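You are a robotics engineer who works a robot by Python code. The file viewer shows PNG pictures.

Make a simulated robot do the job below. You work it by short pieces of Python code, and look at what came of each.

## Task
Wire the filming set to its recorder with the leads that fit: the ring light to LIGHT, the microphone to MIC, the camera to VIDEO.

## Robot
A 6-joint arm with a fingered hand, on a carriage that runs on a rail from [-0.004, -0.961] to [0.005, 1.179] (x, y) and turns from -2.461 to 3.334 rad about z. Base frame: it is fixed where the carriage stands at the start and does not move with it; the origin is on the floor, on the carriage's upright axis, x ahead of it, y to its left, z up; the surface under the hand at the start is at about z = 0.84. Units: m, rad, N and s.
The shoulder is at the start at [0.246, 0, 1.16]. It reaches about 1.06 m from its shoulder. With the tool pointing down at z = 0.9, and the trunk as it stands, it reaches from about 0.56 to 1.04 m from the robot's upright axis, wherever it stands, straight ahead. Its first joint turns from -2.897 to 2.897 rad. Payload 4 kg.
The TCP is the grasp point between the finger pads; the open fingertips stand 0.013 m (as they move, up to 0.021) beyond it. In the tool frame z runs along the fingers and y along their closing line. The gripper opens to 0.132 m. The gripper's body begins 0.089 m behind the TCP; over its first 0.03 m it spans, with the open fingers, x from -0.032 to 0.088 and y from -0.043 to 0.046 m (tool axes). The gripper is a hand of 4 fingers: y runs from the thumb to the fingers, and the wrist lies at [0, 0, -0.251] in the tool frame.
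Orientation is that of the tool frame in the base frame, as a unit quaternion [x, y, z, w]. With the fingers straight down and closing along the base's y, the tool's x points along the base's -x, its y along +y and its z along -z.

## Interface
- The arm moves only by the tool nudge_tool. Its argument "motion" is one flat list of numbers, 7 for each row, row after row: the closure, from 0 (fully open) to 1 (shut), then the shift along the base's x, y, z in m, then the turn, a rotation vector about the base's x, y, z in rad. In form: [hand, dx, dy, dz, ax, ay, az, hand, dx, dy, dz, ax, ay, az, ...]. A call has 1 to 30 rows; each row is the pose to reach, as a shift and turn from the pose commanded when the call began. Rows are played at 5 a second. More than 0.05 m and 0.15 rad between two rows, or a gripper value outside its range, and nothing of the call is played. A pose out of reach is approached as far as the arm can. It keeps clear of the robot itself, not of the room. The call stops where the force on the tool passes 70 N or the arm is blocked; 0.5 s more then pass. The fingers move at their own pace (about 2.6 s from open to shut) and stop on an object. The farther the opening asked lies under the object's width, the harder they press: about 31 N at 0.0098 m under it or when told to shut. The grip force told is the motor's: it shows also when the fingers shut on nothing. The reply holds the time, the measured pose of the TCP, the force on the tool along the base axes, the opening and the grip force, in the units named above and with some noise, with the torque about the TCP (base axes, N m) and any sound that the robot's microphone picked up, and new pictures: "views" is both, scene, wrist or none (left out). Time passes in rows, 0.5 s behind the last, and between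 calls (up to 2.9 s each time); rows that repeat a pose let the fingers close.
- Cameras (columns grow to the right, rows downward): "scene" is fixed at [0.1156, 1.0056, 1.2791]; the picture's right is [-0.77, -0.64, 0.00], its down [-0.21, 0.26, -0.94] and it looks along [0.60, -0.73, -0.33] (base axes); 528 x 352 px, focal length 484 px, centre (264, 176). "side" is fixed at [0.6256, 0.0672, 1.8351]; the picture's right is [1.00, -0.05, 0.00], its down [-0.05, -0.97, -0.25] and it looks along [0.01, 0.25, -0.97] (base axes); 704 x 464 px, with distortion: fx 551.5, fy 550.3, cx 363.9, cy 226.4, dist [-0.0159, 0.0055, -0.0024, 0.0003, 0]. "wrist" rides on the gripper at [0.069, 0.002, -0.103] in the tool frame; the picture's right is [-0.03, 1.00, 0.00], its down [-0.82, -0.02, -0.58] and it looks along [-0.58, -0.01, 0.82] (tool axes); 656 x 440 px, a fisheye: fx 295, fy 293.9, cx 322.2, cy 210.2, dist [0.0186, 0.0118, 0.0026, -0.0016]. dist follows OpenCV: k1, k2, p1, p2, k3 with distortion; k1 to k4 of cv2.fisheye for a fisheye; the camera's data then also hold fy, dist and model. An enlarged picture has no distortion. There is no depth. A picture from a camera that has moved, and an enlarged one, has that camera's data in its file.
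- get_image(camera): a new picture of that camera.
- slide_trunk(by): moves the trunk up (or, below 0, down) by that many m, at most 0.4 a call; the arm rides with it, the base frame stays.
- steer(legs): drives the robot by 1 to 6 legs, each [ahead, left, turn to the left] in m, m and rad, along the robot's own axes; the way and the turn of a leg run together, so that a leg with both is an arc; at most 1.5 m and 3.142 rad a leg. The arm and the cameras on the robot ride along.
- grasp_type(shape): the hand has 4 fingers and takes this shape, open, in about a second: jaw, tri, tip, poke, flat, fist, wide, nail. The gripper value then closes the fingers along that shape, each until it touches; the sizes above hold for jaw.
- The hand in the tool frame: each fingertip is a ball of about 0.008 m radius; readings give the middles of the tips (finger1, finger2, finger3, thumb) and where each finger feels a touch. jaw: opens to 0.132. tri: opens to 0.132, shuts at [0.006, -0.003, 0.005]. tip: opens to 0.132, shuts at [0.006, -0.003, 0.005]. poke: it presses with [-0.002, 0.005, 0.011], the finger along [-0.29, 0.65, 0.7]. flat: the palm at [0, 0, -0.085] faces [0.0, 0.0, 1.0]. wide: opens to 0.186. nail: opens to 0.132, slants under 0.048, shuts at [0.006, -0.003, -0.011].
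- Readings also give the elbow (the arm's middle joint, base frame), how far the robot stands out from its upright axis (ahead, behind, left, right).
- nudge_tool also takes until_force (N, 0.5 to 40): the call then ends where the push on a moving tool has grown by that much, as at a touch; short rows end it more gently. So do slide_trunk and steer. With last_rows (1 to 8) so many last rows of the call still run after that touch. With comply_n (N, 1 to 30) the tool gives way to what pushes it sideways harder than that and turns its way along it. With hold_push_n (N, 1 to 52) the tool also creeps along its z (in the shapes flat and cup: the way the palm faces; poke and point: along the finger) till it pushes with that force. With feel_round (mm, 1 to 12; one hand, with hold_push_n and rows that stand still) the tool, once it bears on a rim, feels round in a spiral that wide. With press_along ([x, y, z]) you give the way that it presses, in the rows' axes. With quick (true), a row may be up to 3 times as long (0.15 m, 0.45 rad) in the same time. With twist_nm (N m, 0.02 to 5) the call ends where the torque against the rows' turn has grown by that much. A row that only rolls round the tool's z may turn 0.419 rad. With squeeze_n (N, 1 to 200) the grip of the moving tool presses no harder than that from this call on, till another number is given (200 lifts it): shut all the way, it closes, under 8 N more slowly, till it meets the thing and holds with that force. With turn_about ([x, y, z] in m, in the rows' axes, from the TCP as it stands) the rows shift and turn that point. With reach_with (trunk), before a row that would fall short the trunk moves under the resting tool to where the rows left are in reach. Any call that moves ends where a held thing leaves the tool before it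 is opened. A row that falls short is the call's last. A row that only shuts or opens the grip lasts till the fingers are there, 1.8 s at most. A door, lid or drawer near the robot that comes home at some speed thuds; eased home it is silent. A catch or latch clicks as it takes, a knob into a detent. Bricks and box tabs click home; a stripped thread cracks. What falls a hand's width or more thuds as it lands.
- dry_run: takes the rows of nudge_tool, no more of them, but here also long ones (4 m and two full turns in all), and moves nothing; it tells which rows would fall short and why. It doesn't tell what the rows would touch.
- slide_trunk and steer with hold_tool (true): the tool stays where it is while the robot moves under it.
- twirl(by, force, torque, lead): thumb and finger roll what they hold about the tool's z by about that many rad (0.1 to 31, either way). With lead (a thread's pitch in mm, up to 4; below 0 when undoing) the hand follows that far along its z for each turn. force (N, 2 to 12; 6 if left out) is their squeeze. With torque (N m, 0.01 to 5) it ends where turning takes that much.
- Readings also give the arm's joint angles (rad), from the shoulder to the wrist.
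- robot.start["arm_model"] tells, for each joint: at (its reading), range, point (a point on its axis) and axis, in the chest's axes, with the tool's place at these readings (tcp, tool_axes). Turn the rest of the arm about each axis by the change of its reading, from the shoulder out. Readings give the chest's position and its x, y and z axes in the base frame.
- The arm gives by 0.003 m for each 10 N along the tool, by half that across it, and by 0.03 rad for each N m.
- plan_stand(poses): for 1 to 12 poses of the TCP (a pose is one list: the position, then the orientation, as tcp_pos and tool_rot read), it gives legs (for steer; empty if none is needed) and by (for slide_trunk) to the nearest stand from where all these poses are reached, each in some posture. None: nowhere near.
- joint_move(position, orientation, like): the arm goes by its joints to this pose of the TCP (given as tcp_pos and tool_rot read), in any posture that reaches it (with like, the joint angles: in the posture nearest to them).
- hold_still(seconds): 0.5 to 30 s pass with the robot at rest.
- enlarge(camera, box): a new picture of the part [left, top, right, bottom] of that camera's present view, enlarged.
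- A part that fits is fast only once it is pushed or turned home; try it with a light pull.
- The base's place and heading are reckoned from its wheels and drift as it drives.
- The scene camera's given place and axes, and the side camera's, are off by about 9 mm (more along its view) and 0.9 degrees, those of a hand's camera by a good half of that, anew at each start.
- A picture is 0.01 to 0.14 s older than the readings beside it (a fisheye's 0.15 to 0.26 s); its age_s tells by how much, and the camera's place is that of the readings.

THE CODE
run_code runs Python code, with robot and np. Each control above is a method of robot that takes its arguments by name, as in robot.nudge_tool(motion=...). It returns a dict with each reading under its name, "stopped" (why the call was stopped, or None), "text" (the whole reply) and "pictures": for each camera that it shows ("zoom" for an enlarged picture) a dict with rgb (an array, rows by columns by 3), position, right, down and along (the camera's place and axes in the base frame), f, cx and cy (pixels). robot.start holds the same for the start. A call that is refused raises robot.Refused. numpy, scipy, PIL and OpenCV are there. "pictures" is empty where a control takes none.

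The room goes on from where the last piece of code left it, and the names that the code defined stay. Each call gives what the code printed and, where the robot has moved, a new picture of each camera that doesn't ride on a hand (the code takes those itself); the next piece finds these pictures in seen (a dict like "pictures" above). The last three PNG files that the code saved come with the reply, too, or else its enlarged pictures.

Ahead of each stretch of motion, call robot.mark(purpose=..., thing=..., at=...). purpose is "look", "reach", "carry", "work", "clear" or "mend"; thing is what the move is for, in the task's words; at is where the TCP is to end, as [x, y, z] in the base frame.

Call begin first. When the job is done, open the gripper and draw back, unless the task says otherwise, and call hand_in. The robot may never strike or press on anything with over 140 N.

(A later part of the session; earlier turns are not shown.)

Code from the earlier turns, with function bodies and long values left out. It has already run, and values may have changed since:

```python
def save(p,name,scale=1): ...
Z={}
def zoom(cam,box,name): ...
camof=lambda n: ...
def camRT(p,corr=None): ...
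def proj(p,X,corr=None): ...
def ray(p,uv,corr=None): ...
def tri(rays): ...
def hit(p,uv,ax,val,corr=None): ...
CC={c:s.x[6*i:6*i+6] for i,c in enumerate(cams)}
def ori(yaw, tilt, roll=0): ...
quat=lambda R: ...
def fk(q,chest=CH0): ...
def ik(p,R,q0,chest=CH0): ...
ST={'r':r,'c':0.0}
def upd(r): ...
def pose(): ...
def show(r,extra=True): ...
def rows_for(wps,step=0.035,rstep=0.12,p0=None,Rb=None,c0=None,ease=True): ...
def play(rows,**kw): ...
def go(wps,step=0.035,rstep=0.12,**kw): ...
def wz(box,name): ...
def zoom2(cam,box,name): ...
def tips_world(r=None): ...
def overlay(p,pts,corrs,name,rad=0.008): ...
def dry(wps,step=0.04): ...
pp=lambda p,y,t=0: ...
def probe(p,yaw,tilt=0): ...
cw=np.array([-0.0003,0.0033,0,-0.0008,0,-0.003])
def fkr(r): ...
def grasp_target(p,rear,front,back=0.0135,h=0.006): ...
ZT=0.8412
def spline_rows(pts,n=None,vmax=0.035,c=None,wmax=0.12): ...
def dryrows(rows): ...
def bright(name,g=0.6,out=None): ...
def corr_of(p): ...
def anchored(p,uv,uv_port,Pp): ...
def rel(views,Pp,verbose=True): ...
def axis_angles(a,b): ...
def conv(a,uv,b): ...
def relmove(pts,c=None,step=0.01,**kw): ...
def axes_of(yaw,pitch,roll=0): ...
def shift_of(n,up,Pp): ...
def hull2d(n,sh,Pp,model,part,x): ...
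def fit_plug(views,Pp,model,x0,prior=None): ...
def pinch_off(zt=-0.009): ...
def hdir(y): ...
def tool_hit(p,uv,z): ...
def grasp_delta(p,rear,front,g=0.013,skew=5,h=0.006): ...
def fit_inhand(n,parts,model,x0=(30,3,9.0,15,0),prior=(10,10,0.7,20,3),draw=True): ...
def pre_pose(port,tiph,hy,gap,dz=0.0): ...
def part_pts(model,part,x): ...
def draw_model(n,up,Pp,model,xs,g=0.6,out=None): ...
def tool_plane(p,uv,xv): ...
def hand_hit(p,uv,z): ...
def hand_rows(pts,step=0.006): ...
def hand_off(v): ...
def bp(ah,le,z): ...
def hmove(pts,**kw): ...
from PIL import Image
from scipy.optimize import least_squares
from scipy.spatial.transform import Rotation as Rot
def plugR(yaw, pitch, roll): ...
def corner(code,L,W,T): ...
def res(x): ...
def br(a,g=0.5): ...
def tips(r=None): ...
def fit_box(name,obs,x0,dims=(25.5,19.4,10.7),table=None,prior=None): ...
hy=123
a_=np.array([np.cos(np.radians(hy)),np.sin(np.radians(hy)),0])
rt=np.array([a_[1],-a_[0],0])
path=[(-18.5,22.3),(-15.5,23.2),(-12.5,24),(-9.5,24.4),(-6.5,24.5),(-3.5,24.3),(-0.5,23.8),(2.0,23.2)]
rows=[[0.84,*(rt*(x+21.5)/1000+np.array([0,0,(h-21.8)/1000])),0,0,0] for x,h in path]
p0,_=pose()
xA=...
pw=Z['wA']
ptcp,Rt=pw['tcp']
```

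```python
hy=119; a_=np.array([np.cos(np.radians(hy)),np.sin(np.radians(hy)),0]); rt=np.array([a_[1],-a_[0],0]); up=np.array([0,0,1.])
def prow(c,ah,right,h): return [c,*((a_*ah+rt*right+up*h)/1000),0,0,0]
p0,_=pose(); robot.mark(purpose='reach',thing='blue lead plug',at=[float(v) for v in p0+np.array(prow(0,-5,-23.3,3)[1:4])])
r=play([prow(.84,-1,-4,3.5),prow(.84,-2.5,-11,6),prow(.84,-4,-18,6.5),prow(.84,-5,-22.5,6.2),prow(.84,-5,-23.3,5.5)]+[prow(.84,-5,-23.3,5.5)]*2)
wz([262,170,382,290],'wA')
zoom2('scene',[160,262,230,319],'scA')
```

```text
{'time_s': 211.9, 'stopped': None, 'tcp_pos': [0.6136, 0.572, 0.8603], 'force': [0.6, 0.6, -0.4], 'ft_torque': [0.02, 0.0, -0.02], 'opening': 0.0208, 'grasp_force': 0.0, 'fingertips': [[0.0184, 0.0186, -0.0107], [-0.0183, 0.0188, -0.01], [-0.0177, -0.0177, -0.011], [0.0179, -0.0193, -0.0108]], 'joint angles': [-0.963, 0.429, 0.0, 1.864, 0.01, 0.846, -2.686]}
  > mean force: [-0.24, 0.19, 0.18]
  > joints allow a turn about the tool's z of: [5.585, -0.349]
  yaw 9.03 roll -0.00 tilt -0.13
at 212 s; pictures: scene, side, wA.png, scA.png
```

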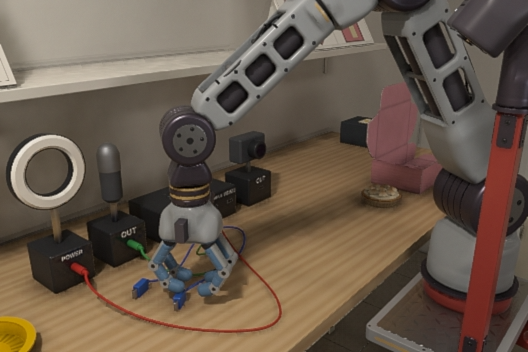

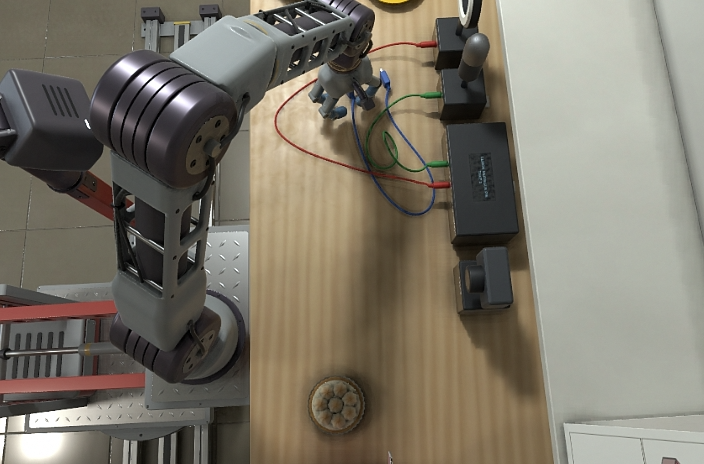

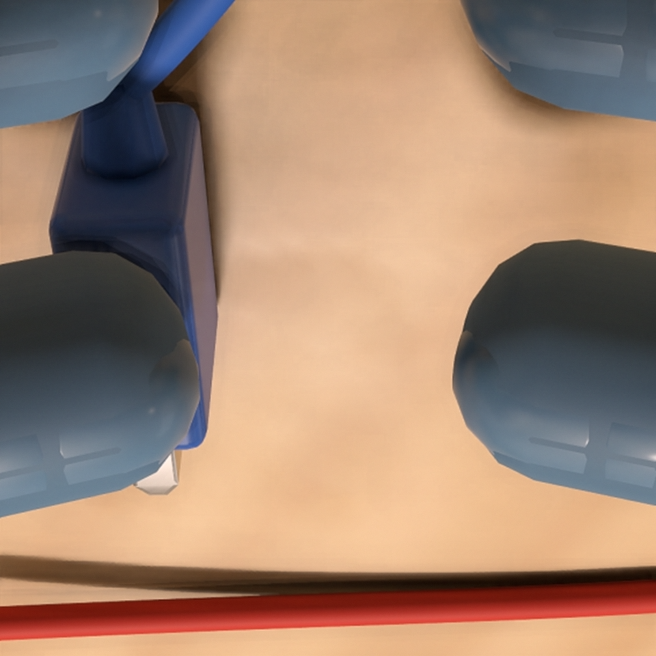

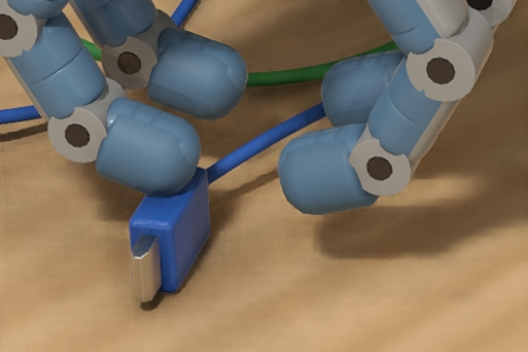

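```python
xA=fit_box('wA',{'RTR':(48,232),'RTL':(187,226),'FTL':(204,449),'RBL':(198,102)},[0.6136,0.6098,0.8518,119.3,0,0],table=ZT,prior=[1,1,1,5,1,1])
rel=(tips()-xA[:3])@plugR(xA[3],0,0)*1000; rel[:,1]-=1.5; print(np.round(rel,1))
dx=float(np.clip(rel[2,1]+1.0,-1.5,1.5)); print('shift right',dx)
r=play([prow(.84,0,dx,-1),prow(.84,0,dx,-2),prow(.84,0,dx,-3),prow(.84,0,dx,-4),prow(.84,0,dx,-5),prow(.84,0,dx,-6)],until_force=2.0)
print(r['text'])
wz([262,170,382,290],'wA')
zoom2('scene',[160,262,230,319],'scA')
```

```text
fit [  0.6138   0.6107   0.8513 118.6572  -0.6299  -0.2783] res [ 2.5 -0.9 -2.3  0.7  0.2 -0.1 -0.4  0.1  0.8  0.   0.  -0.  -0.1 -0.6 -0.3]
[[-52.3  35.9  19.5]
 [-15.6  36.   19.1]
 [-16.3  -0.5  20. ]
 [-51.9  -2.   19.6]]
shift right 0.5031608737196716
{'time_s': 213.5, 'stopped': "stopped in row 5: the force on the tool changed by as much as was asked; the commanded pose now lies on the row's line, as far along as the tool got", 'tcp_pos': [0.6138, 0.5733, 0.8567], 'force': [0.0, -0.2, 1.8], 'ft_torque': [0.04, 0.0, 0.04], 'opening': 0.0207, 'grasp_force': 0.1, 'fingertips': [[0.0184, 0.0186, -0.0107], [-0.0183, 0.0188, -0.01], [-0.0177, -0.0177, -0.011], [0.0179, -0.0193, -0.0108]], 'joint angles': [-0.963, 0.435, 0.0, 1.864, 0.01, 0.841, -2.688]}
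  > touch: [-, -, [-0.0163, -0.0153, -0.0035], -]
  > joints allow a turn about the tool's z of: [5.585, -0.349]
  > stopped in row 5: the force on the tool changed by as much as was asked; the commanded pose now lies on the row's line, as far along as the tool got
  yaw 9.03 roll 0.08 tilt -0.06
time_s: 213.5
tcp_pos: [0.6138, 0.5733, 0.8567]
tool_rot: [0.86, -0.511, -0.004, -0.002]
force: [0.0, -0.2, 1.8]
ft_torque: [0.04, 0.0, 0.04]
opening: 0.0207
grasp_force: 0.1
shape: nail
fingertips: [[0.0184, 0.0186, -0.0107], [-0.0183, 0.0188, -0.01], [-0.0177, -0.0177, -0.011], [0.0179, -0.0193, -0.0108]]
touch: [-, -, [-0.0163, -0.0153, -0.0035], -]
joint angles: [-0.963, 0.435, 0.0, 1.864, 0.01, 0.841, -2.688]
elbow: [0.4394, 0.3182, 1.3296]
joints allow a turn about the tool's z of: [5.585, -0.349]
trunk travel left (down, up): [-0.276, 0.352]
robot x, y, heading: [-0.0011, 0.144, 0.004]
stands out: [0.688, 0.3, 1.265, 1.335]
chest position: [0.3156, 0.1437, 0.9617]
chest axes: [[1.0, -0.0024, 0.0], [0.0024, 1.0, 0.0], [0.0, 0.0, 1.0]]
stopped in row 5: the force on the tool changed by as much as was asked; the commanded pose now lies on the row's line, as far along as the tool got
at 213 s; pictures: scene, side, wA.png, scA.png
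```

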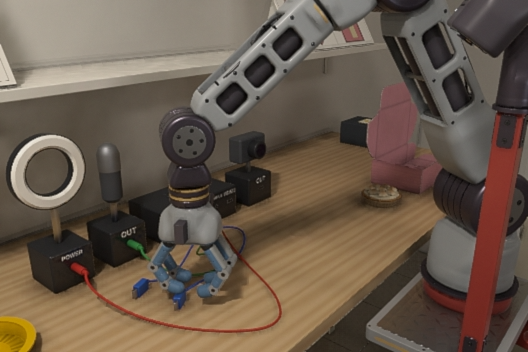

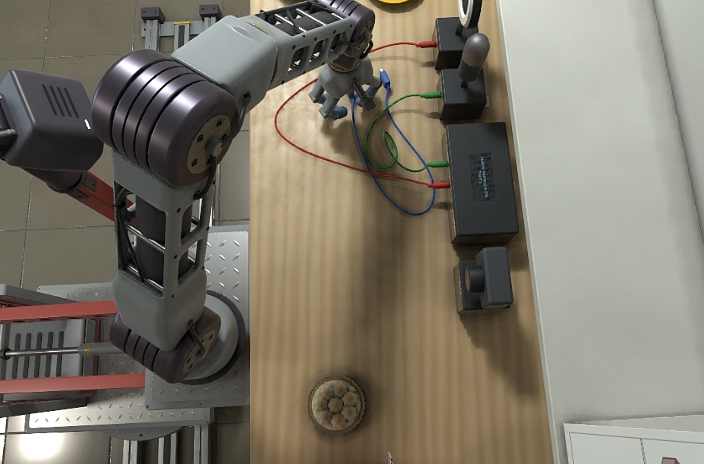

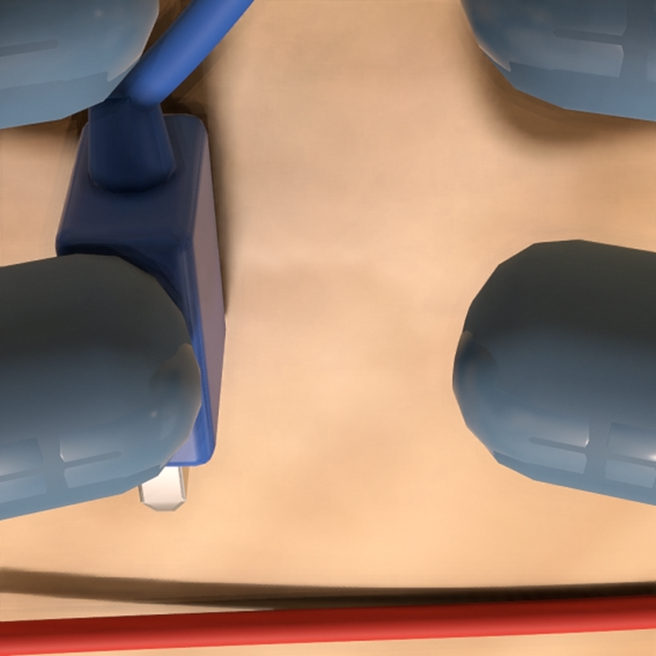

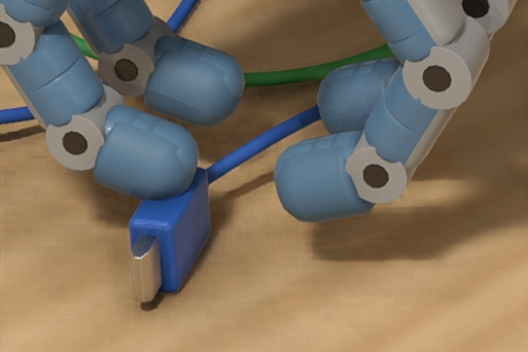

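```python
path=[(1.8,0.4),(3.6,0.8),(5.5,1.1),(7.3,1.3),(9.1,1.4),(10.9,1.4),(13,1.2),(15.1,0.8),(17,0.3)]
rows=[prow(.84,0,x,h) for x,h in path]
p0,_=pose(); robot.mark(purpose='work',thing='blue lead plug',at=[float(v) for v in p0+np.array(rows[-1][1:4])])
r=play(rows+[rows[-1]]*2,hold_push_n=2.5)
wz([262,170,382,290],'wA')
zoom2('scene',[150,262,220,319],'scA')
```

```text
{'time_s': 216.2, 'stopped': None, 'tcp_pos': [0.6284, 0.5814, 0.8567], 'force': [-0.1, -0.4, 3.2], 'ft_torque': [0.05, -0.03, -0.04], 'opening': 0.0213, 'grasp_force': 0.1, 'fingertips': [[0.0184, 0.0186, -0.0107], [-0.0183, 0.0188, -0.01], [-0.0174, -0.0185, -0.0098], [0.0179, -0.0193, -0.0108]], 'joint angles': [-0.948, 0.464, 0.0, 1.815, 0.01, 0.86, -2.702]}
  > mean force: [0.88, 0.4, 2.29]
  > touch: [-, -, [-0.0143, -0.0149, -0.0024], -]
  > joints allow a turn about the tool's z of: [5.585, -0.175]
  yaw 9.03 roll 0.08 tilt -0.06
at 217 s; pictures: scene, side, wA.png, scA.png
```

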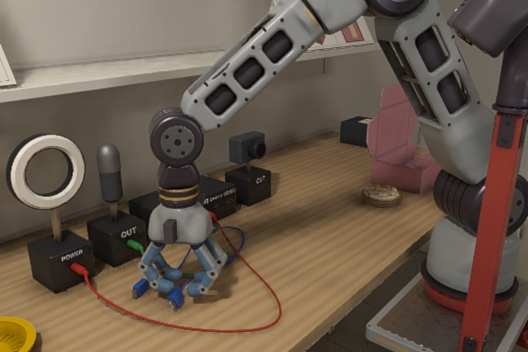

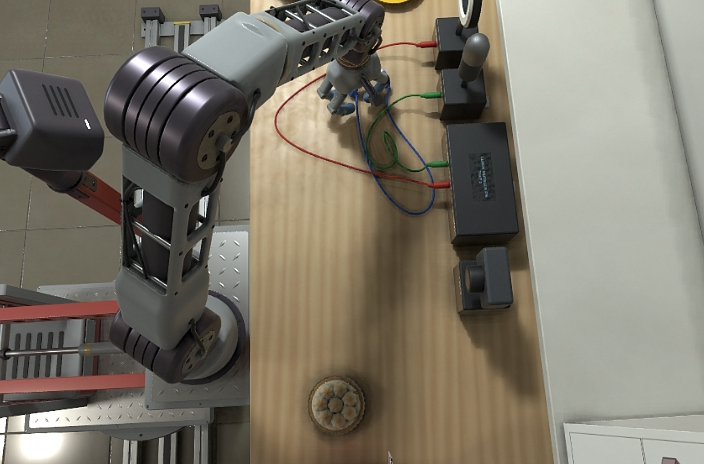

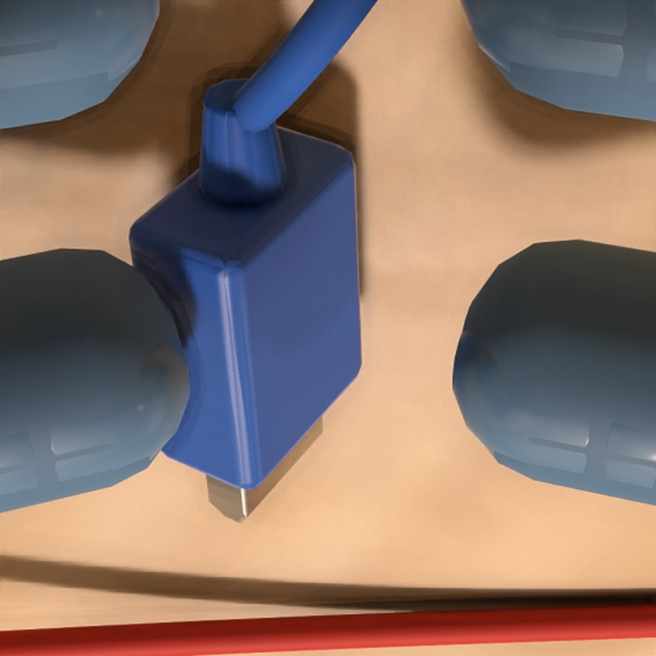

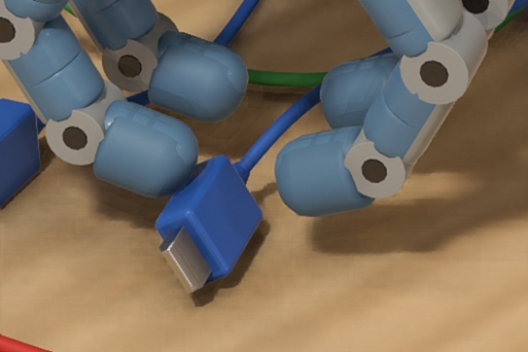

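```python
xA=fit_box('wA',{'RTR':(128,233),'RTL':(232,265),'RBL':(356,152),'FTL':(250,492),'FBL':(363,375)},[0.62,0.615,0.8518,119.3,0,42],table=ZT)
def relv(x):
    rel=(tips()-x[:3])@plugR(x[3],0,0)*1000; rel[:,1]-=1.5; return rel
print(np.round(relv(xA),1))
def xsec(x,dims=(25.5,19.4,10.7),g=15):
    R=plugR(*x[3:6]); F=plugR(x[3],0,0)
    for k in ['BR','BL','TL','TR']:
        c=corner('F'+k,*dims); c[0]=-g; v=F.T@R@c
        print(k,'right %.1f h %.1f'%(-v[1],v[2]+(x[2]-ZT)*1000))
    rel=relv(x)
    for n,i in (('left ball',1),('right ball',2)): print(n,'right %.1f h %.1f back %.1f'%(-rel[i,1],rel[i,2]+(x[2]-ZT)*1000,-rel[i,0]))
xsec(xA)
```

```text
fit [  0.6167   0.6158   0.853  119.5319   1.5732  31.976 ] res [-0.  -1.7 -0.3  0.4 -0.4  1.4  1.   0.8 -0.3 -0.9  0.2]
[[-53.9  24.1  14.2]
 [-17.2  23.7  13.8]
 [-18.7 -13.6  13.6]
 [-54.  -13.8  14.3]]
BR right -0.6 h 0.4
BL right -9.7 h 6.0
TL right 0.6 h 22.5
TR right 9.7 h 16.8
left ball right -23.7 h 25.7 back 17.2
right ball right 13.6 h 25.4 back 18.7
at 217 s; pictures: none, as the robot has not moved
```

```python
p0,R0=pose(); ball=R0@np.array(ST['r']['fingertips'][2])
def arc_rows(path,ball,c=.84):
    rows=[]
    for x,h,ph in path:
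        rv=a_*np.radians(ph); d=(rt*x+up*h)/1000-(Rot.from_rotvec(rv).apply(ball)-ball)
        rows.append([c,*d,*rv])
    return rows
path=[(1.4,-0.8,-2),(2.8,-1.8,-4),(4,-2.9,-6),(5,-4.1,-8),(5.8,-5.4,-9.5),(6.5,-6.8,-10),(7,-8.3,-9.7),(7.3,-9.8,-8.7),(7.5,-11.3,-7),(7.5,-12.8,-5),(7.5,-14.2,-2.5),(7.5,-15.6,0)]
rows=arc_rows(path,ball)
robot.mark(purpose='work',thing='blue lead plug',at=[float(v) for v in p0+np.array(rows[-1][1:4])])
r=play(rows+[rows[-1]]*2,until_force=10)
wz([262,170,382,290],'wA')
zoom2('scene',[150,262,220,319],'scA')
```

```text
{'time_s': 219.7, 'stopped': None, 'tcp_pos': [0.6354, 0.5847, 0.8395], 'force': [1.1, 0.1, -0.2], 'ft_torque': [-0.01, 0.0, -0.02], 'opening': 0.021, 'grasp_force': 0.0, 'fingertips': [[0.0184, 0.0186, -0.0107], [-0.0183, 0.0188, -0.01], [-0.0181, -0.0184, -0.0116], [0.0179, -0.0193, -0.0108]], 'joint angles': [-0.944, 0.499, 0.0, 1.808, 0.007, 0.831, -2.702]}
  > mean force: [-0.21, 0.05, -0.35]
  > joints allow a turn about the tool's z of: [5.585, -0.175]
  yaw -0.06 roll -0.22 tilt 0.14
at 220 s; pictures: scene, side, wA.png, scA.png
```

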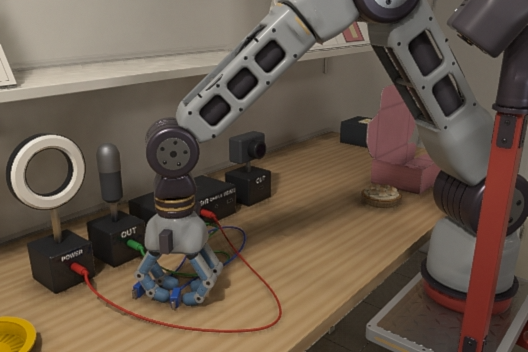

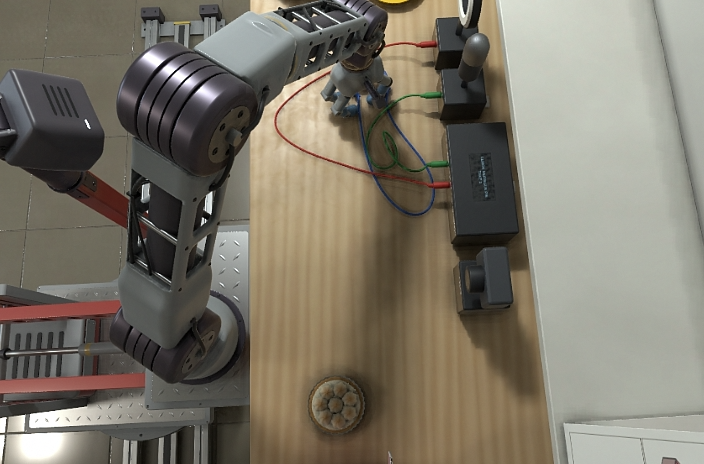

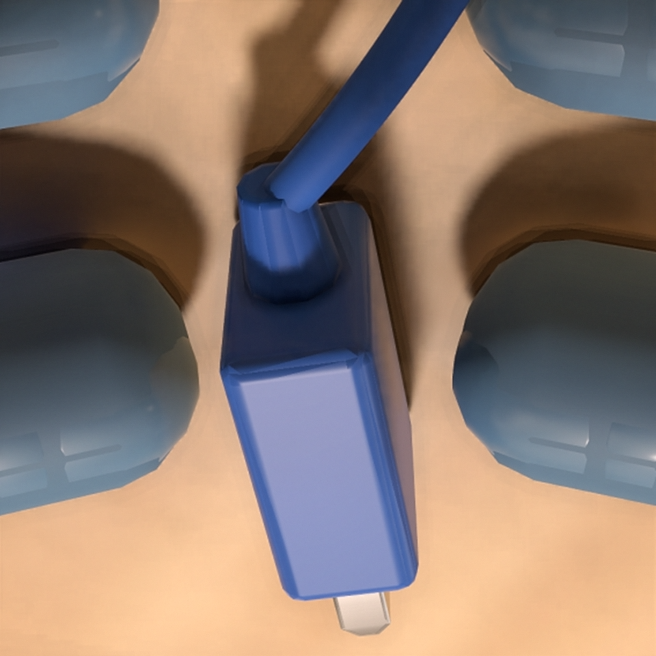

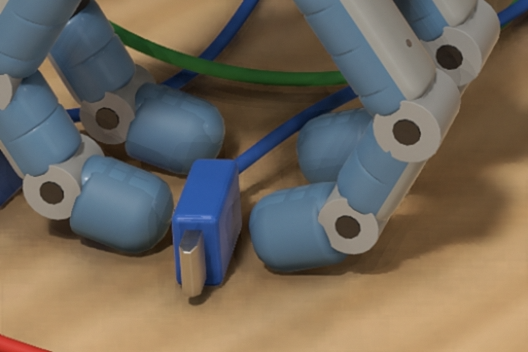

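```python
xA=fit_box('wA',{'RTR':(218,367),'RTL':(369,349),'FTR':(284,602),'FTL':(418,592),'RBL':(367,200),'RBR':(233,220)},[0.62,0.615,0.8518,128,0,3],table=ZT)
xsec(xA); print(np.round(tips(),4))
r3=robot.get_image(camera='wrist'); Image.fromarray(r3['pictures']['wrist']['rgb']).resize((1312,880),Image.LANCZOS).save('wrist_now.png')
zoom2('scene',[120,250,230,323],'scA')
zoom2('side',[330,60,450,230],'sdB')
```

```text
fit [  0.6181   0.6126   0.8517 126.9878   1.4432   0.1481] res [ 1.5  0.2 -1.3 -0.1  0.9  1.6 -1.2 -0.6 -1.6 -0.1  1.8 -1.3  0.3]
BR right 5.3 h 0.4
BL right -5.4 h 0.5
TL right -5.3 h 19.9
TR right 5.4 h 19.8
left ball right -17.3 h 8.4 back 11.9
right ball right 19.4 h 10.0 back 17.6
[[0.6279 0.5596 0.8501]
 [0.6102 0.5918 0.8496]
 [0.643  0.6093 0.8512]
 [0.6609 0.5781 0.8502]]
at 220 s; pictures: wrist_now.png, scA.png, sdB.png
```

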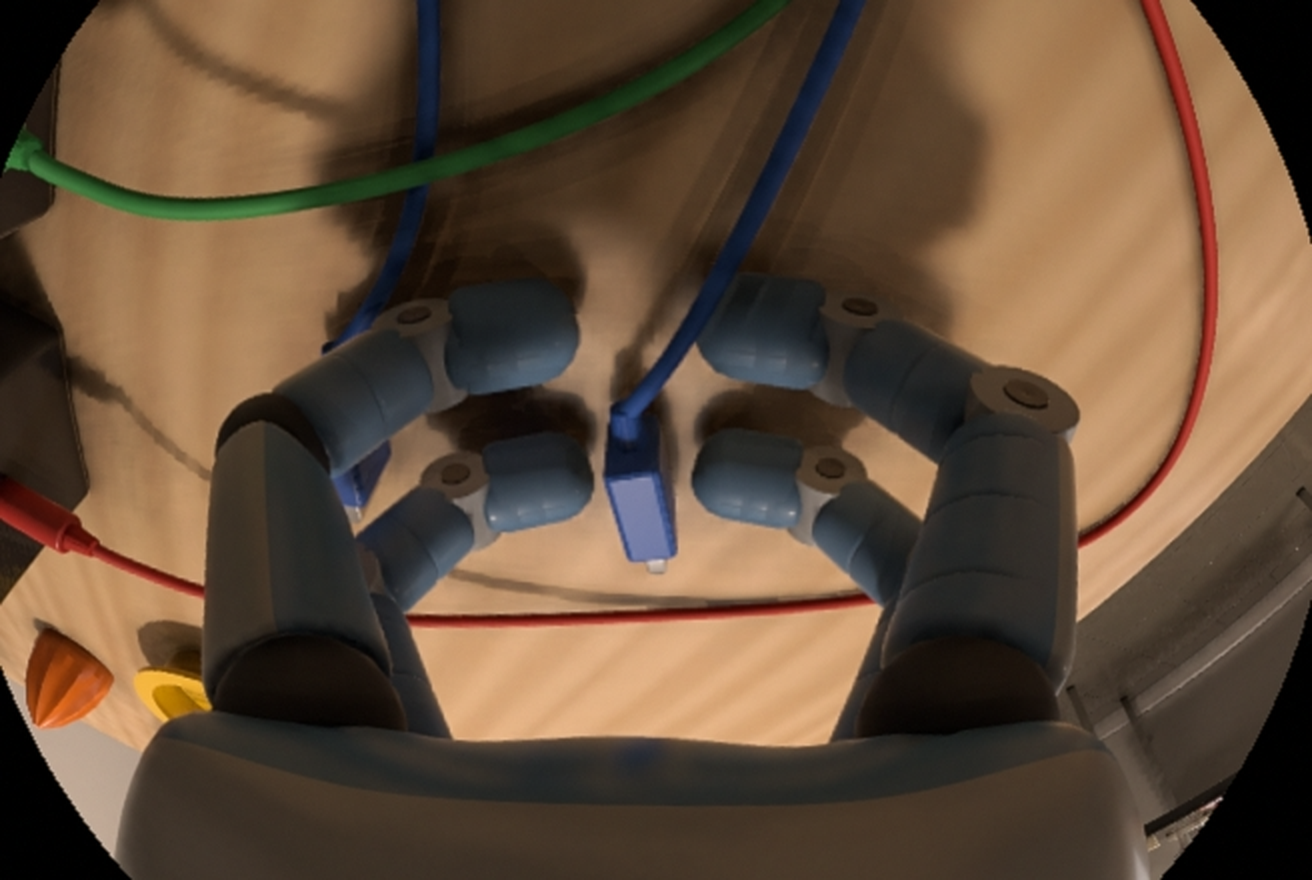

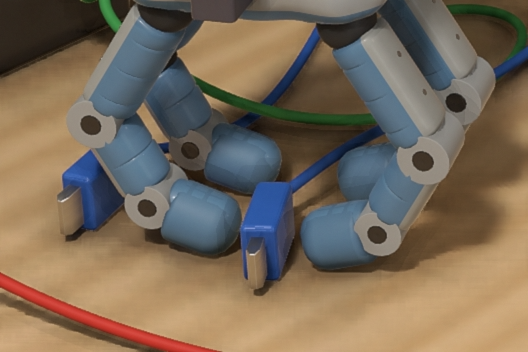

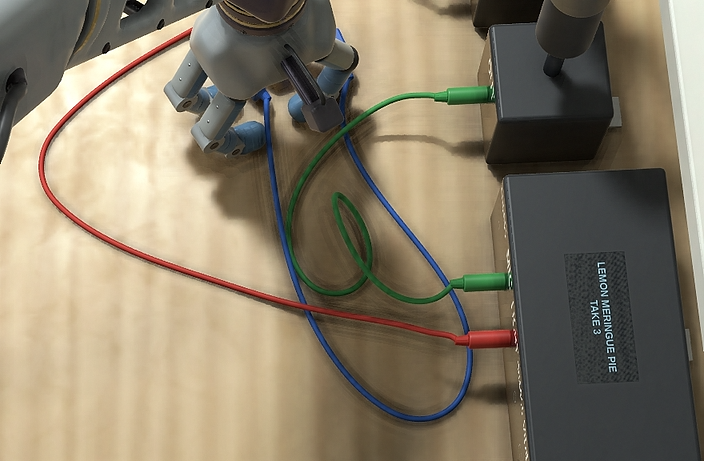

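```python
hy=126; a_=np.array([np.cos(np.radians(hy)),np.sin(np.radians(hy)),0]); rt=np.array([a_[1],-a_[0],0])
p0,R0=pose(); ball=R0@np.array(ST['r']['fingertips'][2])
def brow(c,ah,right,h,yaw=0,roll=0):
    Rr=Rot.from_rotvec(up*np.radians(yaw))*Rot.from_rotvec(a_*np.radians(roll))
    d=(a_*ah+rt*right+up*h)/1000-(Rr.apply(ball)-ball)
    return [c,*d,*Rr.as_rotvec()]
rows=[brow(.84,0,0,6),brow(.84,0.5,-1.5,13,1),brow(.84,1,-6,19,2),brow(.84,1.5,-13,21.5,3),brow(.84,2,-19,21.5,4),brow(.84,2,-21.2,20.8,4)]
robot.mark(purpose='mend',thing='blue lead plug',at=[float(v) for v in p0+np.array(rows[-1][1:4])])
r=play(rows+[rows[-1]]*2)
wz([262,170,382,290],'wA')
zoom2('scene',[160,262,230,319],'scA')
```

```text
{'time_s': 221.3, 'stopped': None, 'tcp_pos': [0.6198, 0.5726, 0.8613], 'force': [0.7, 1.1, -0.1], 'ft_torque': [-0.01, 0.01, 0.01], 'opening': 0.0209, 'grasp_force': 0.0, 'fingertips': [[0.0184, 0.0186, -0.0107], [-0.0183, 0.0188, -0.01], [-0.0181, -0.0184, -0.0116], [0.0179, -0.0193, -0.0108]], 'joint angles': [-0.955, 0.436, 0.0, 1.848, 0.009, 0.857, -2.761]}
  > mean force: [0.15, 1.05, -0.39]
  > joints allow a turn about the tool's z of: [5.76, -0.175]
  yaw 3.95 roll -0.03 tilt -0.15
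at 221 s; pictures: scene, side, wA.png, scA.png
```

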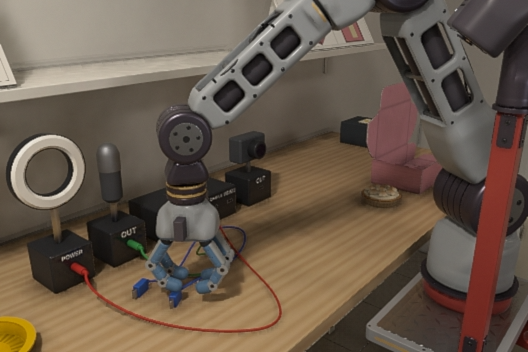

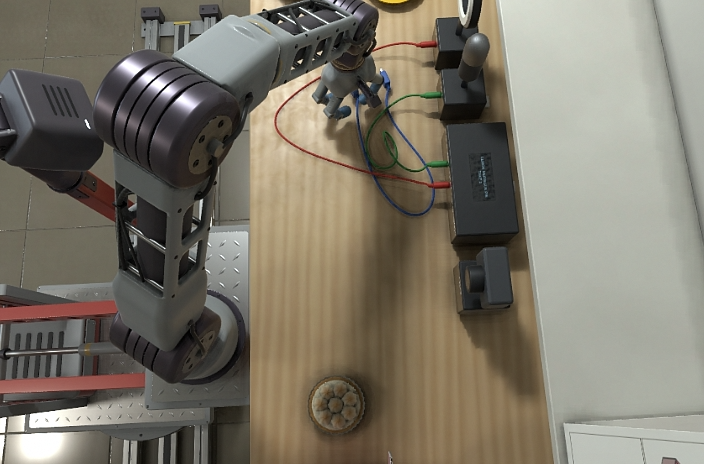

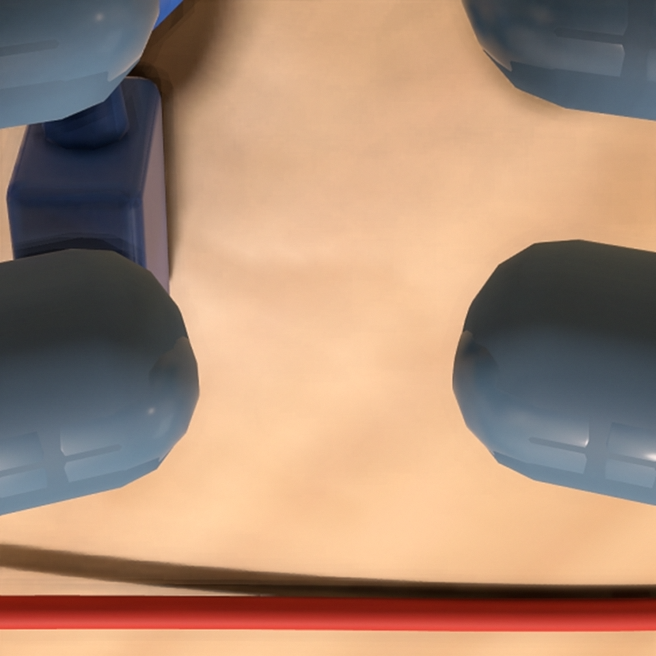

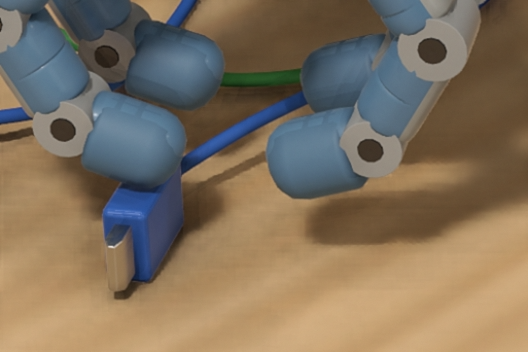

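```python
ps=Z['scA']
def sh(uv,h): return np.array(hit(ps,uv,2,ZT+h,CC['scene']))
old={'FTR':((131,220),.02),'FTL':((170,231),.02),'FBL':((175,292),0),'RBL':((210,230),0)}
new={'FTR':((104,211),.02),'FTL':((143,222),.02),'FBL':((149,283),0),'RBL':((184,228),0)}
for k in old: print(k,np.round((sh(*new[k])-sh(*old[k]))*1000,1))
xA=fit_box('wA',{'RTR':(6,192),'RTL':(140,187),'RBL':(161,76)},[0.622,0.6115,0.8515,122,0,0],table=ZT,prior=[1,1,1,2,0.5,0.5])
xsec(xA)
```

```text
FTR [8.2 1.7 0. ]
FTL [8.1 1.7 0. ]
FBL [7.9 1.6 0. ]
RBL [5.9 3.7 0. ]
fit [  0.6201   0.6112   0.8513 122.0308   0.5682   0.2372] res [ 1.7 -0.3 -1.   1.5 -0.8 -1.4  0.2 -0.  -0.  -0.   0.   1.1  0.5]
BR right 5.3 h 0.2
BL right -5.4 h 0.2
TL right -5.3 h 19.6
TR right 5.4 h 19.6
left ball right -38.1 h 30.3 back 14.4
right ball right -0.9 h 31.7 back 14.3
at 221 s; pictures: none, as the robot has not moved
```

```python
hy=122; a_=np.array([np.cos(np.radians(hy)),np.sin(np.radians(hy)),0]); rt=np.array([a_[1],-a_[0],0])
path=[(0,-1.5),(0,-2.8),(0,-3),(0,-3),(0,-3)]+[(x,h-3) for x,h in [(1.5,0),(3.3,0.2),(5.3,0.5),(7.3,0.7),(9.1,0.8),(10.9,0.8),(13,0.6),(15.1,0.3),(17,-0.2),(18.8,-0.9)]]
rows=[prow(.84,0,x,h) for x,h in path]
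p0,_=pose(); robot.mark(purpose='work',thing='blue lead plug',at=[float(v) for v in p0+np.array(rows[-1][1:4])])
r=play(rows+[rows[-1]]*2,hold_push_n=3.5)
wz([262,170,382,290],'wA')
zoom2('scene',[150,262,220,319],'scA')
```

```text
{'time_s': 225.2, 'stopped': None, 'tcp_pos': [0.6368, 0.5831, 0.8573], 'force': [0.8, 0.3, 4.0], 'ft_torque': [0.09, -0.02, -0.04], 'opening': 0.0216, 'grasp_force': 0.1, 'fingertips': [[0.0184, 0.0186, -0.0107], [-0.0183, 0.0188, -0.01], [-0.0181, -0.0184, -0.0116], [0.0179, -0.0193, -0.0108]], 'joint angles': [-0.941, 0.475, 0.0, 1.796, 0.01, 0.867, -2.777]}
  > mean force: [1.25, 0.66, 3.1]
  > touch: [-, -, [-0.0224, -0.0131, -0.0028], -]
  > joints allow a turn about the tool's z of: [5.76, -0.175]
  yaw 3.85 roll 0.32 tilt -0.06
at 226 s; pictures: scene, side, wA.png, scA.png
```

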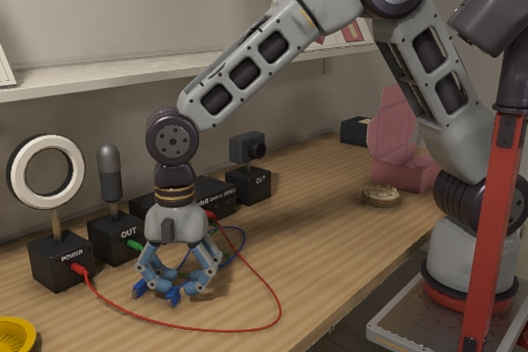

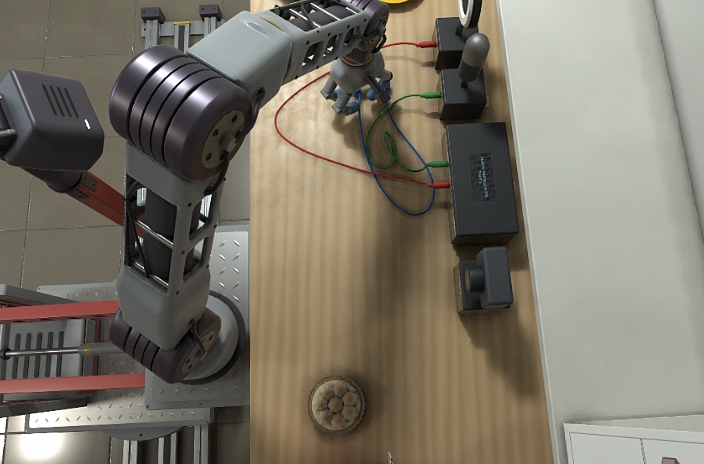

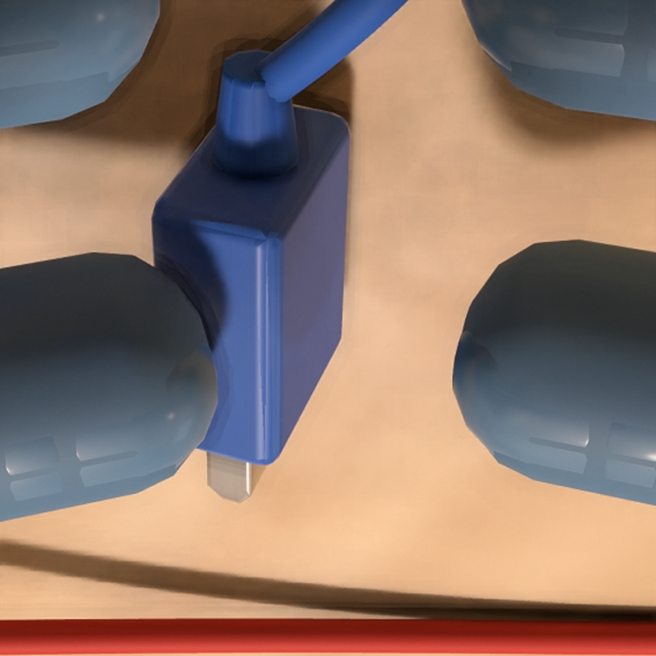

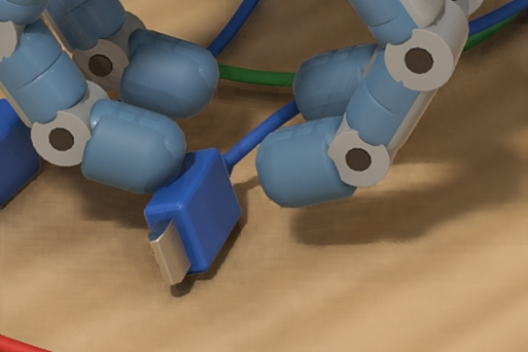

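```python
xA=fit_box('wA',{'RTR':(151,213),'RTL':(276,234),'RBL':(349,115),'FTL':(274,465),'FBL':(342,335)},[0.628,0.616,0.8518,120,0,22],table=ZT)
xsec(xA)
p0,R0=pose()
def bvec(c): return R0@np.array([-0.018,-(0.0082+0.066*(1-c)),-0.011])
def vrow(c,cc,right,h,roll,c0):
    rv=a_*np.radians(roll); d=(rt*right+up*h)/1000-(Rot.from_rotvec(rv).apply(bvec(cc))-bvec(c0))
    return [c,*d,*rv]
cs=[.871,.871,.902,.902,.933,.933,.964,.964,.964]
cc=[.852,.868,.883,.899,.914,.930,.945,.958,.964]
rows=[vrow(c,k,0,0,-8*(k-.84)/.124,.84) for c,k in zip(cs,cc)]
print(np.round(rows,4))
robot.mark(purpose='work',thing='blue lead plug',at=[float(v) for v in p0+np.array(rows[-1][1:4])])
r=play(rows+[rows[-1]]*2)
wz([262,170,382,290],'wA')
zoom2('scene',[140,262,210,319],'scA')
```

```text
fit [  0.6249   0.6135   0.8519 120.0013   0.0073  17.9828] res [ 0.1 -1.5 -0.3  1.1 -0.2 -0.2  0.7  0.9 -0.3 -0.3 -0.5]
BR right 2.1 h -0.2
BL right -8.1 h 3.1
TL right -2.1 h 21.5
TR right 8.1 h 18.2
left ball right -23.0 h 26.3 back 14.9
right ball right 14.2 h 27.9 back 13.6
[[ 0.871   0.0008  0.0005 -0.0002  0.0072 -0.0115 -0.    ]
 [ 0.871   0.0019  0.0012 -0.0005  0.0167 -0.0267 -0.    ]
 [ 0.902   0.0029  0.0018 -0.0007  0.0257 -0.0411 -0.    ]
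 [ 0.902   0.0039  0.0025 -0.0009  0.0352 -0.0563 -0.    ]
 [ 0.933   0.005   0.0031 -0.0011  0.0442 -0.0707 -0.    ]
 [ 0.933   0.006   0.0038 -0.0012  0.0537 -0.0859 -0.    ]
 [ 0.964   0.007   0.0045 -0.0013  0.0627 -0.1003 -0.    ]
 [ 0.964   0.0079  0.005  -0.0013  0.0704 -0.1127 -0.    ]
 [ 0.964   0.0083  0.0053 -0.0013  0.074  -0.1184 -0.    ]]
{'time_s': 228.3, 'stopped': None, 'tcp_pos': [0.6434, 0.5873, 0.8571], 'force': [0.8, 0.6, 5.3], 'ft_torque': [0.07, 0.06, 0.0], 'opening': 0.0051, 'grasp_force': 0.0, 'fingertips': [[0.0184, 0.01, -0.0107], [-0.0175, 0.011, -0.0111], [-0.0187, -0.012, -0.01], [0.0184, -0.0105, -0.0113]], 'joint angles': [-0.96, 0.431, 0.0, 1.88, -0.073, 0.696, -2.7]}
  > mean force: [0.39, -0.15, 4.21]
  > touch: [-, -, [-0.0171, -0.0069, -0.0027], -]
  > joints allow a turn about the tool's z of: [5.585, -0.175]
  yaw 0.47 roll 4.27 tilt 6.97
at 228 s; pictures: scene, side, wA.png, scA.png
```

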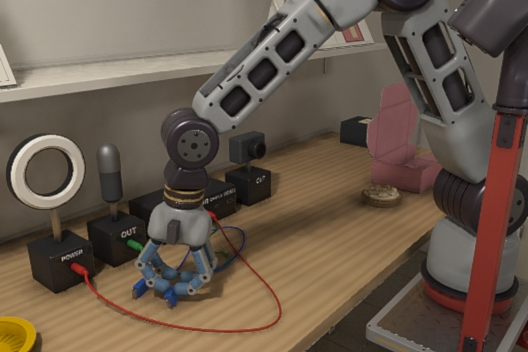

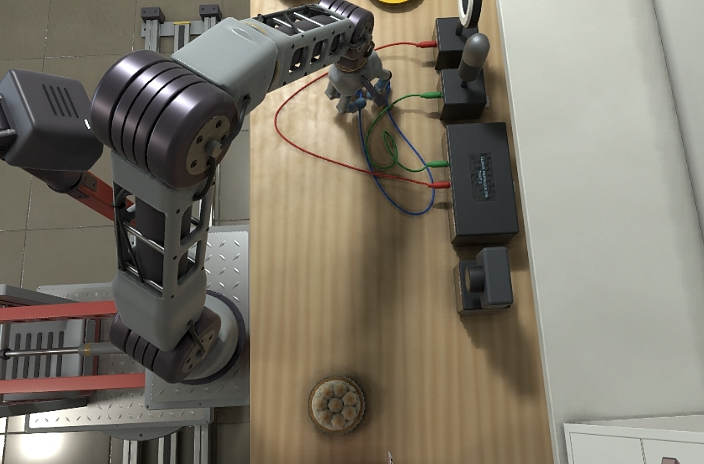

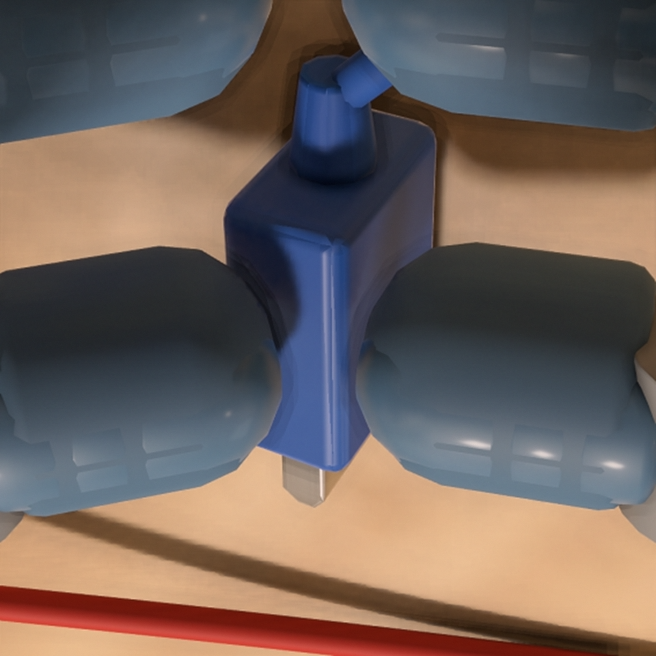

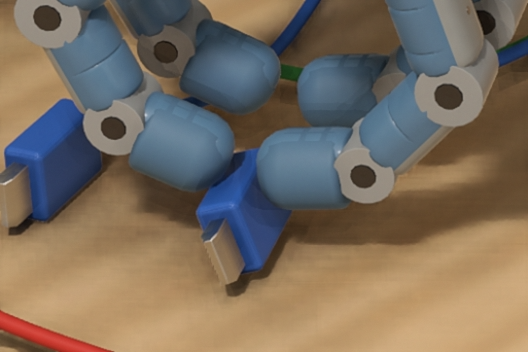

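```python
hy=120; a_=np.array([np.cos(np.radians(hy)),np.sin(np.radians(hy)),0]); rt=np.array([a_[1],-a_[0],0])
path=[(1.3,-0.3),(2.6,-0.8),(4,-1.4),(5.4,-2.0),(6.8,-2.6),(8.2,-3.0),(9.6,-3.3),(11,-3.6)]
rows=[prow(.964,0,x,h) for x,h in path]
p0,_=pose(); robot.mark(purpose='work',thing='blue lead plug',at=[float(v) for v in p0+np.array(rows[-1][1:4])])
r=play(rows+[rows[-1]]*2,hold_push_n=3.5,press_along=[0,0,-1])
wz([262,170,382,290],'wA')
zoom2('scene',[140,262,210,319],'scA')
```

```text
{'time_s': 230.8, 'stopped': None, 'tcp_pos': [0.6525, 0.594, 0.8551], 'force': [0.2, -1.2, 2.7], 'ft_torque': [-0.02, 0.04, 0.02], 'opening': 0.0049, 'grasp_force': 0.0, 'fingertips': [[0.0184, 0.01, -0.0107], [-0.0184, 0.0094, -0.011], [-0.0181, -0.0102, -0.011], [0.0184, -0.0105, -0.0113]], 'joint angles': [-0.953, 0.454, 0.0, 1.847, -0.073, 0.71, -2.709]}
  > mean force: [0.6, -0.75, 2.67]
  > touch: [-, [-0.0193, 0.0046, -0.0032], [-0.0227, -0.0054, -0.0023], -]
  > joints allow a turn about the tool's z of: [5.585, -0.175]
  yaw 0.44 roll 3.92 tilt 6.90
at 231 s; pictures: scene, side, wA.png, scA.png
```

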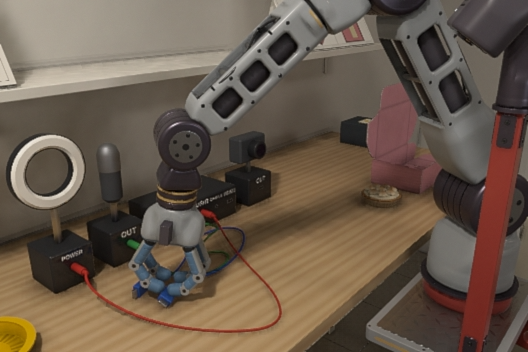

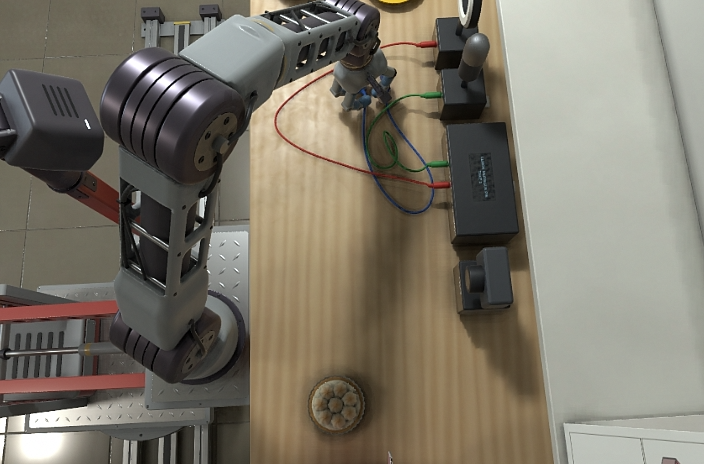

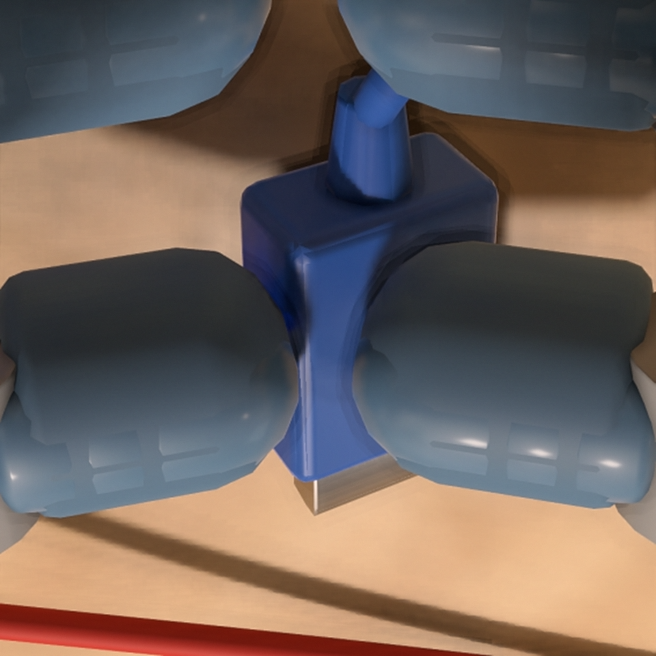

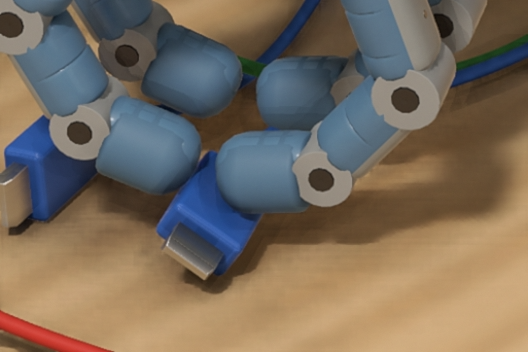

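```python
xA=fit_box('wA',{'RTR':(239,187),'RTL':(296,251),'RBL':(500,181),'RBR':(424,130),'FTL':(305,484)},[0.63,0.616,0.8518,120,0,55],table=ZT)
xsec(xA); print(np.round(tips(),4))
zoom2('side',[350,70,410,125],'sdB')
```

```text
fit [  0.6326   0.6195   0.8516 122.2509   1.7387  51.5717] res [-1.6  0.5  1.1 -0.3 -1.1  0.5  2.  -1.5 -0.4  1.  -1.1]
BR right -4.3 h -0.2
BL right -10.9 h 8.1
TL right 4.3 h 20.2
TR right 10.9 h 11.8
left ball right -6.2 h 23.5 back 13.9
right ball right 13.2 h 26.3 back 14.1
[[0.6528 0.5723 0.8642]
 [0.6335 0.6036 0.8647]
 [0.65   0.6138 0.8675]
 [0.6699 0.5832 0.8677]]
at 231 s; pictures: sdB.png
```

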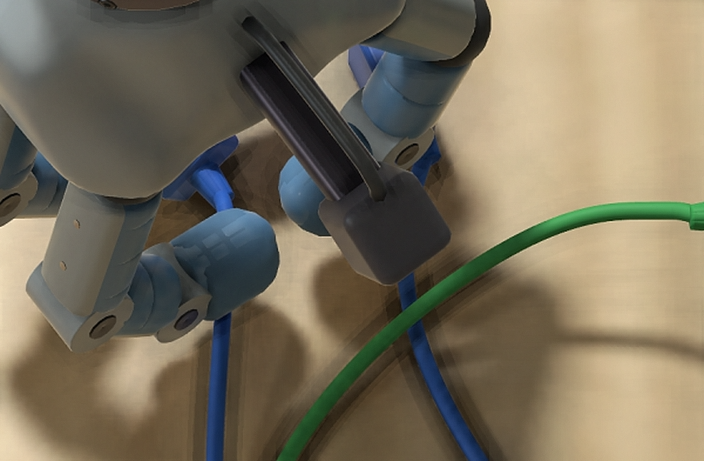

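```python
hy=122; a_=np.array([np.cos(np.radians(hy)),np.sin(np.radians(hy)),0]); rt=np.array([a_[1],-a_[0],0])
path=[(1.4,-0.4),(2.8,-0.9),(4.2,-1.6),(5.3,-2.4),(5.9,-3.3),(5.9,-4.2),(5.6,-5)]
rows=[prow(.964,0,x,h) for x,h in path]
p0,_=pose(); robot.mark(purpose='work',thing='blue lead plug',at=[float(v) for v in p0+np.array(rows[-1][1:4])])
r=play(rows+[rows[-1]]*3,hold_push_n=3.5,press_along=[0,0,-1])
wz([262,170,382,290],'wA')
zoom2('scene',[135,262,205,319],'scA')
```

```text
{'time_s': 233.3, 'stopped': None, 'tcp_pos': [0.6573, 0.5957, 0.8499], 'force': [0.4, 0.9, 3.9], 'ft_torque': [0.04, 0.04, 0.01], 'opening': 0.0053, 'grasp_force': 0.0, 'fingertips': [[0.0184, 0.01, -0.0107], [-0.0184, 0.0094, -0.011], [-0.0181, -0.0102, -0.011], [0.0184, -0.0105, -0.0113]], 'joint angles': [-0.948, 0.471, 0.0, 1.834, -0.072, 0.707, -2.714]}
  > mean force: [0.35, -0.15, 3.37]
  > touch: [-, [-0.0202, 0.0116, -0.0045], -, -]
  > joints allow a turn about the tool's z of: [5.585, -0.175]
  yaw 0.44 roll 3.87 tilt 6.74
at 233 s; pictures: scene, side, wA.png, scA.png
```

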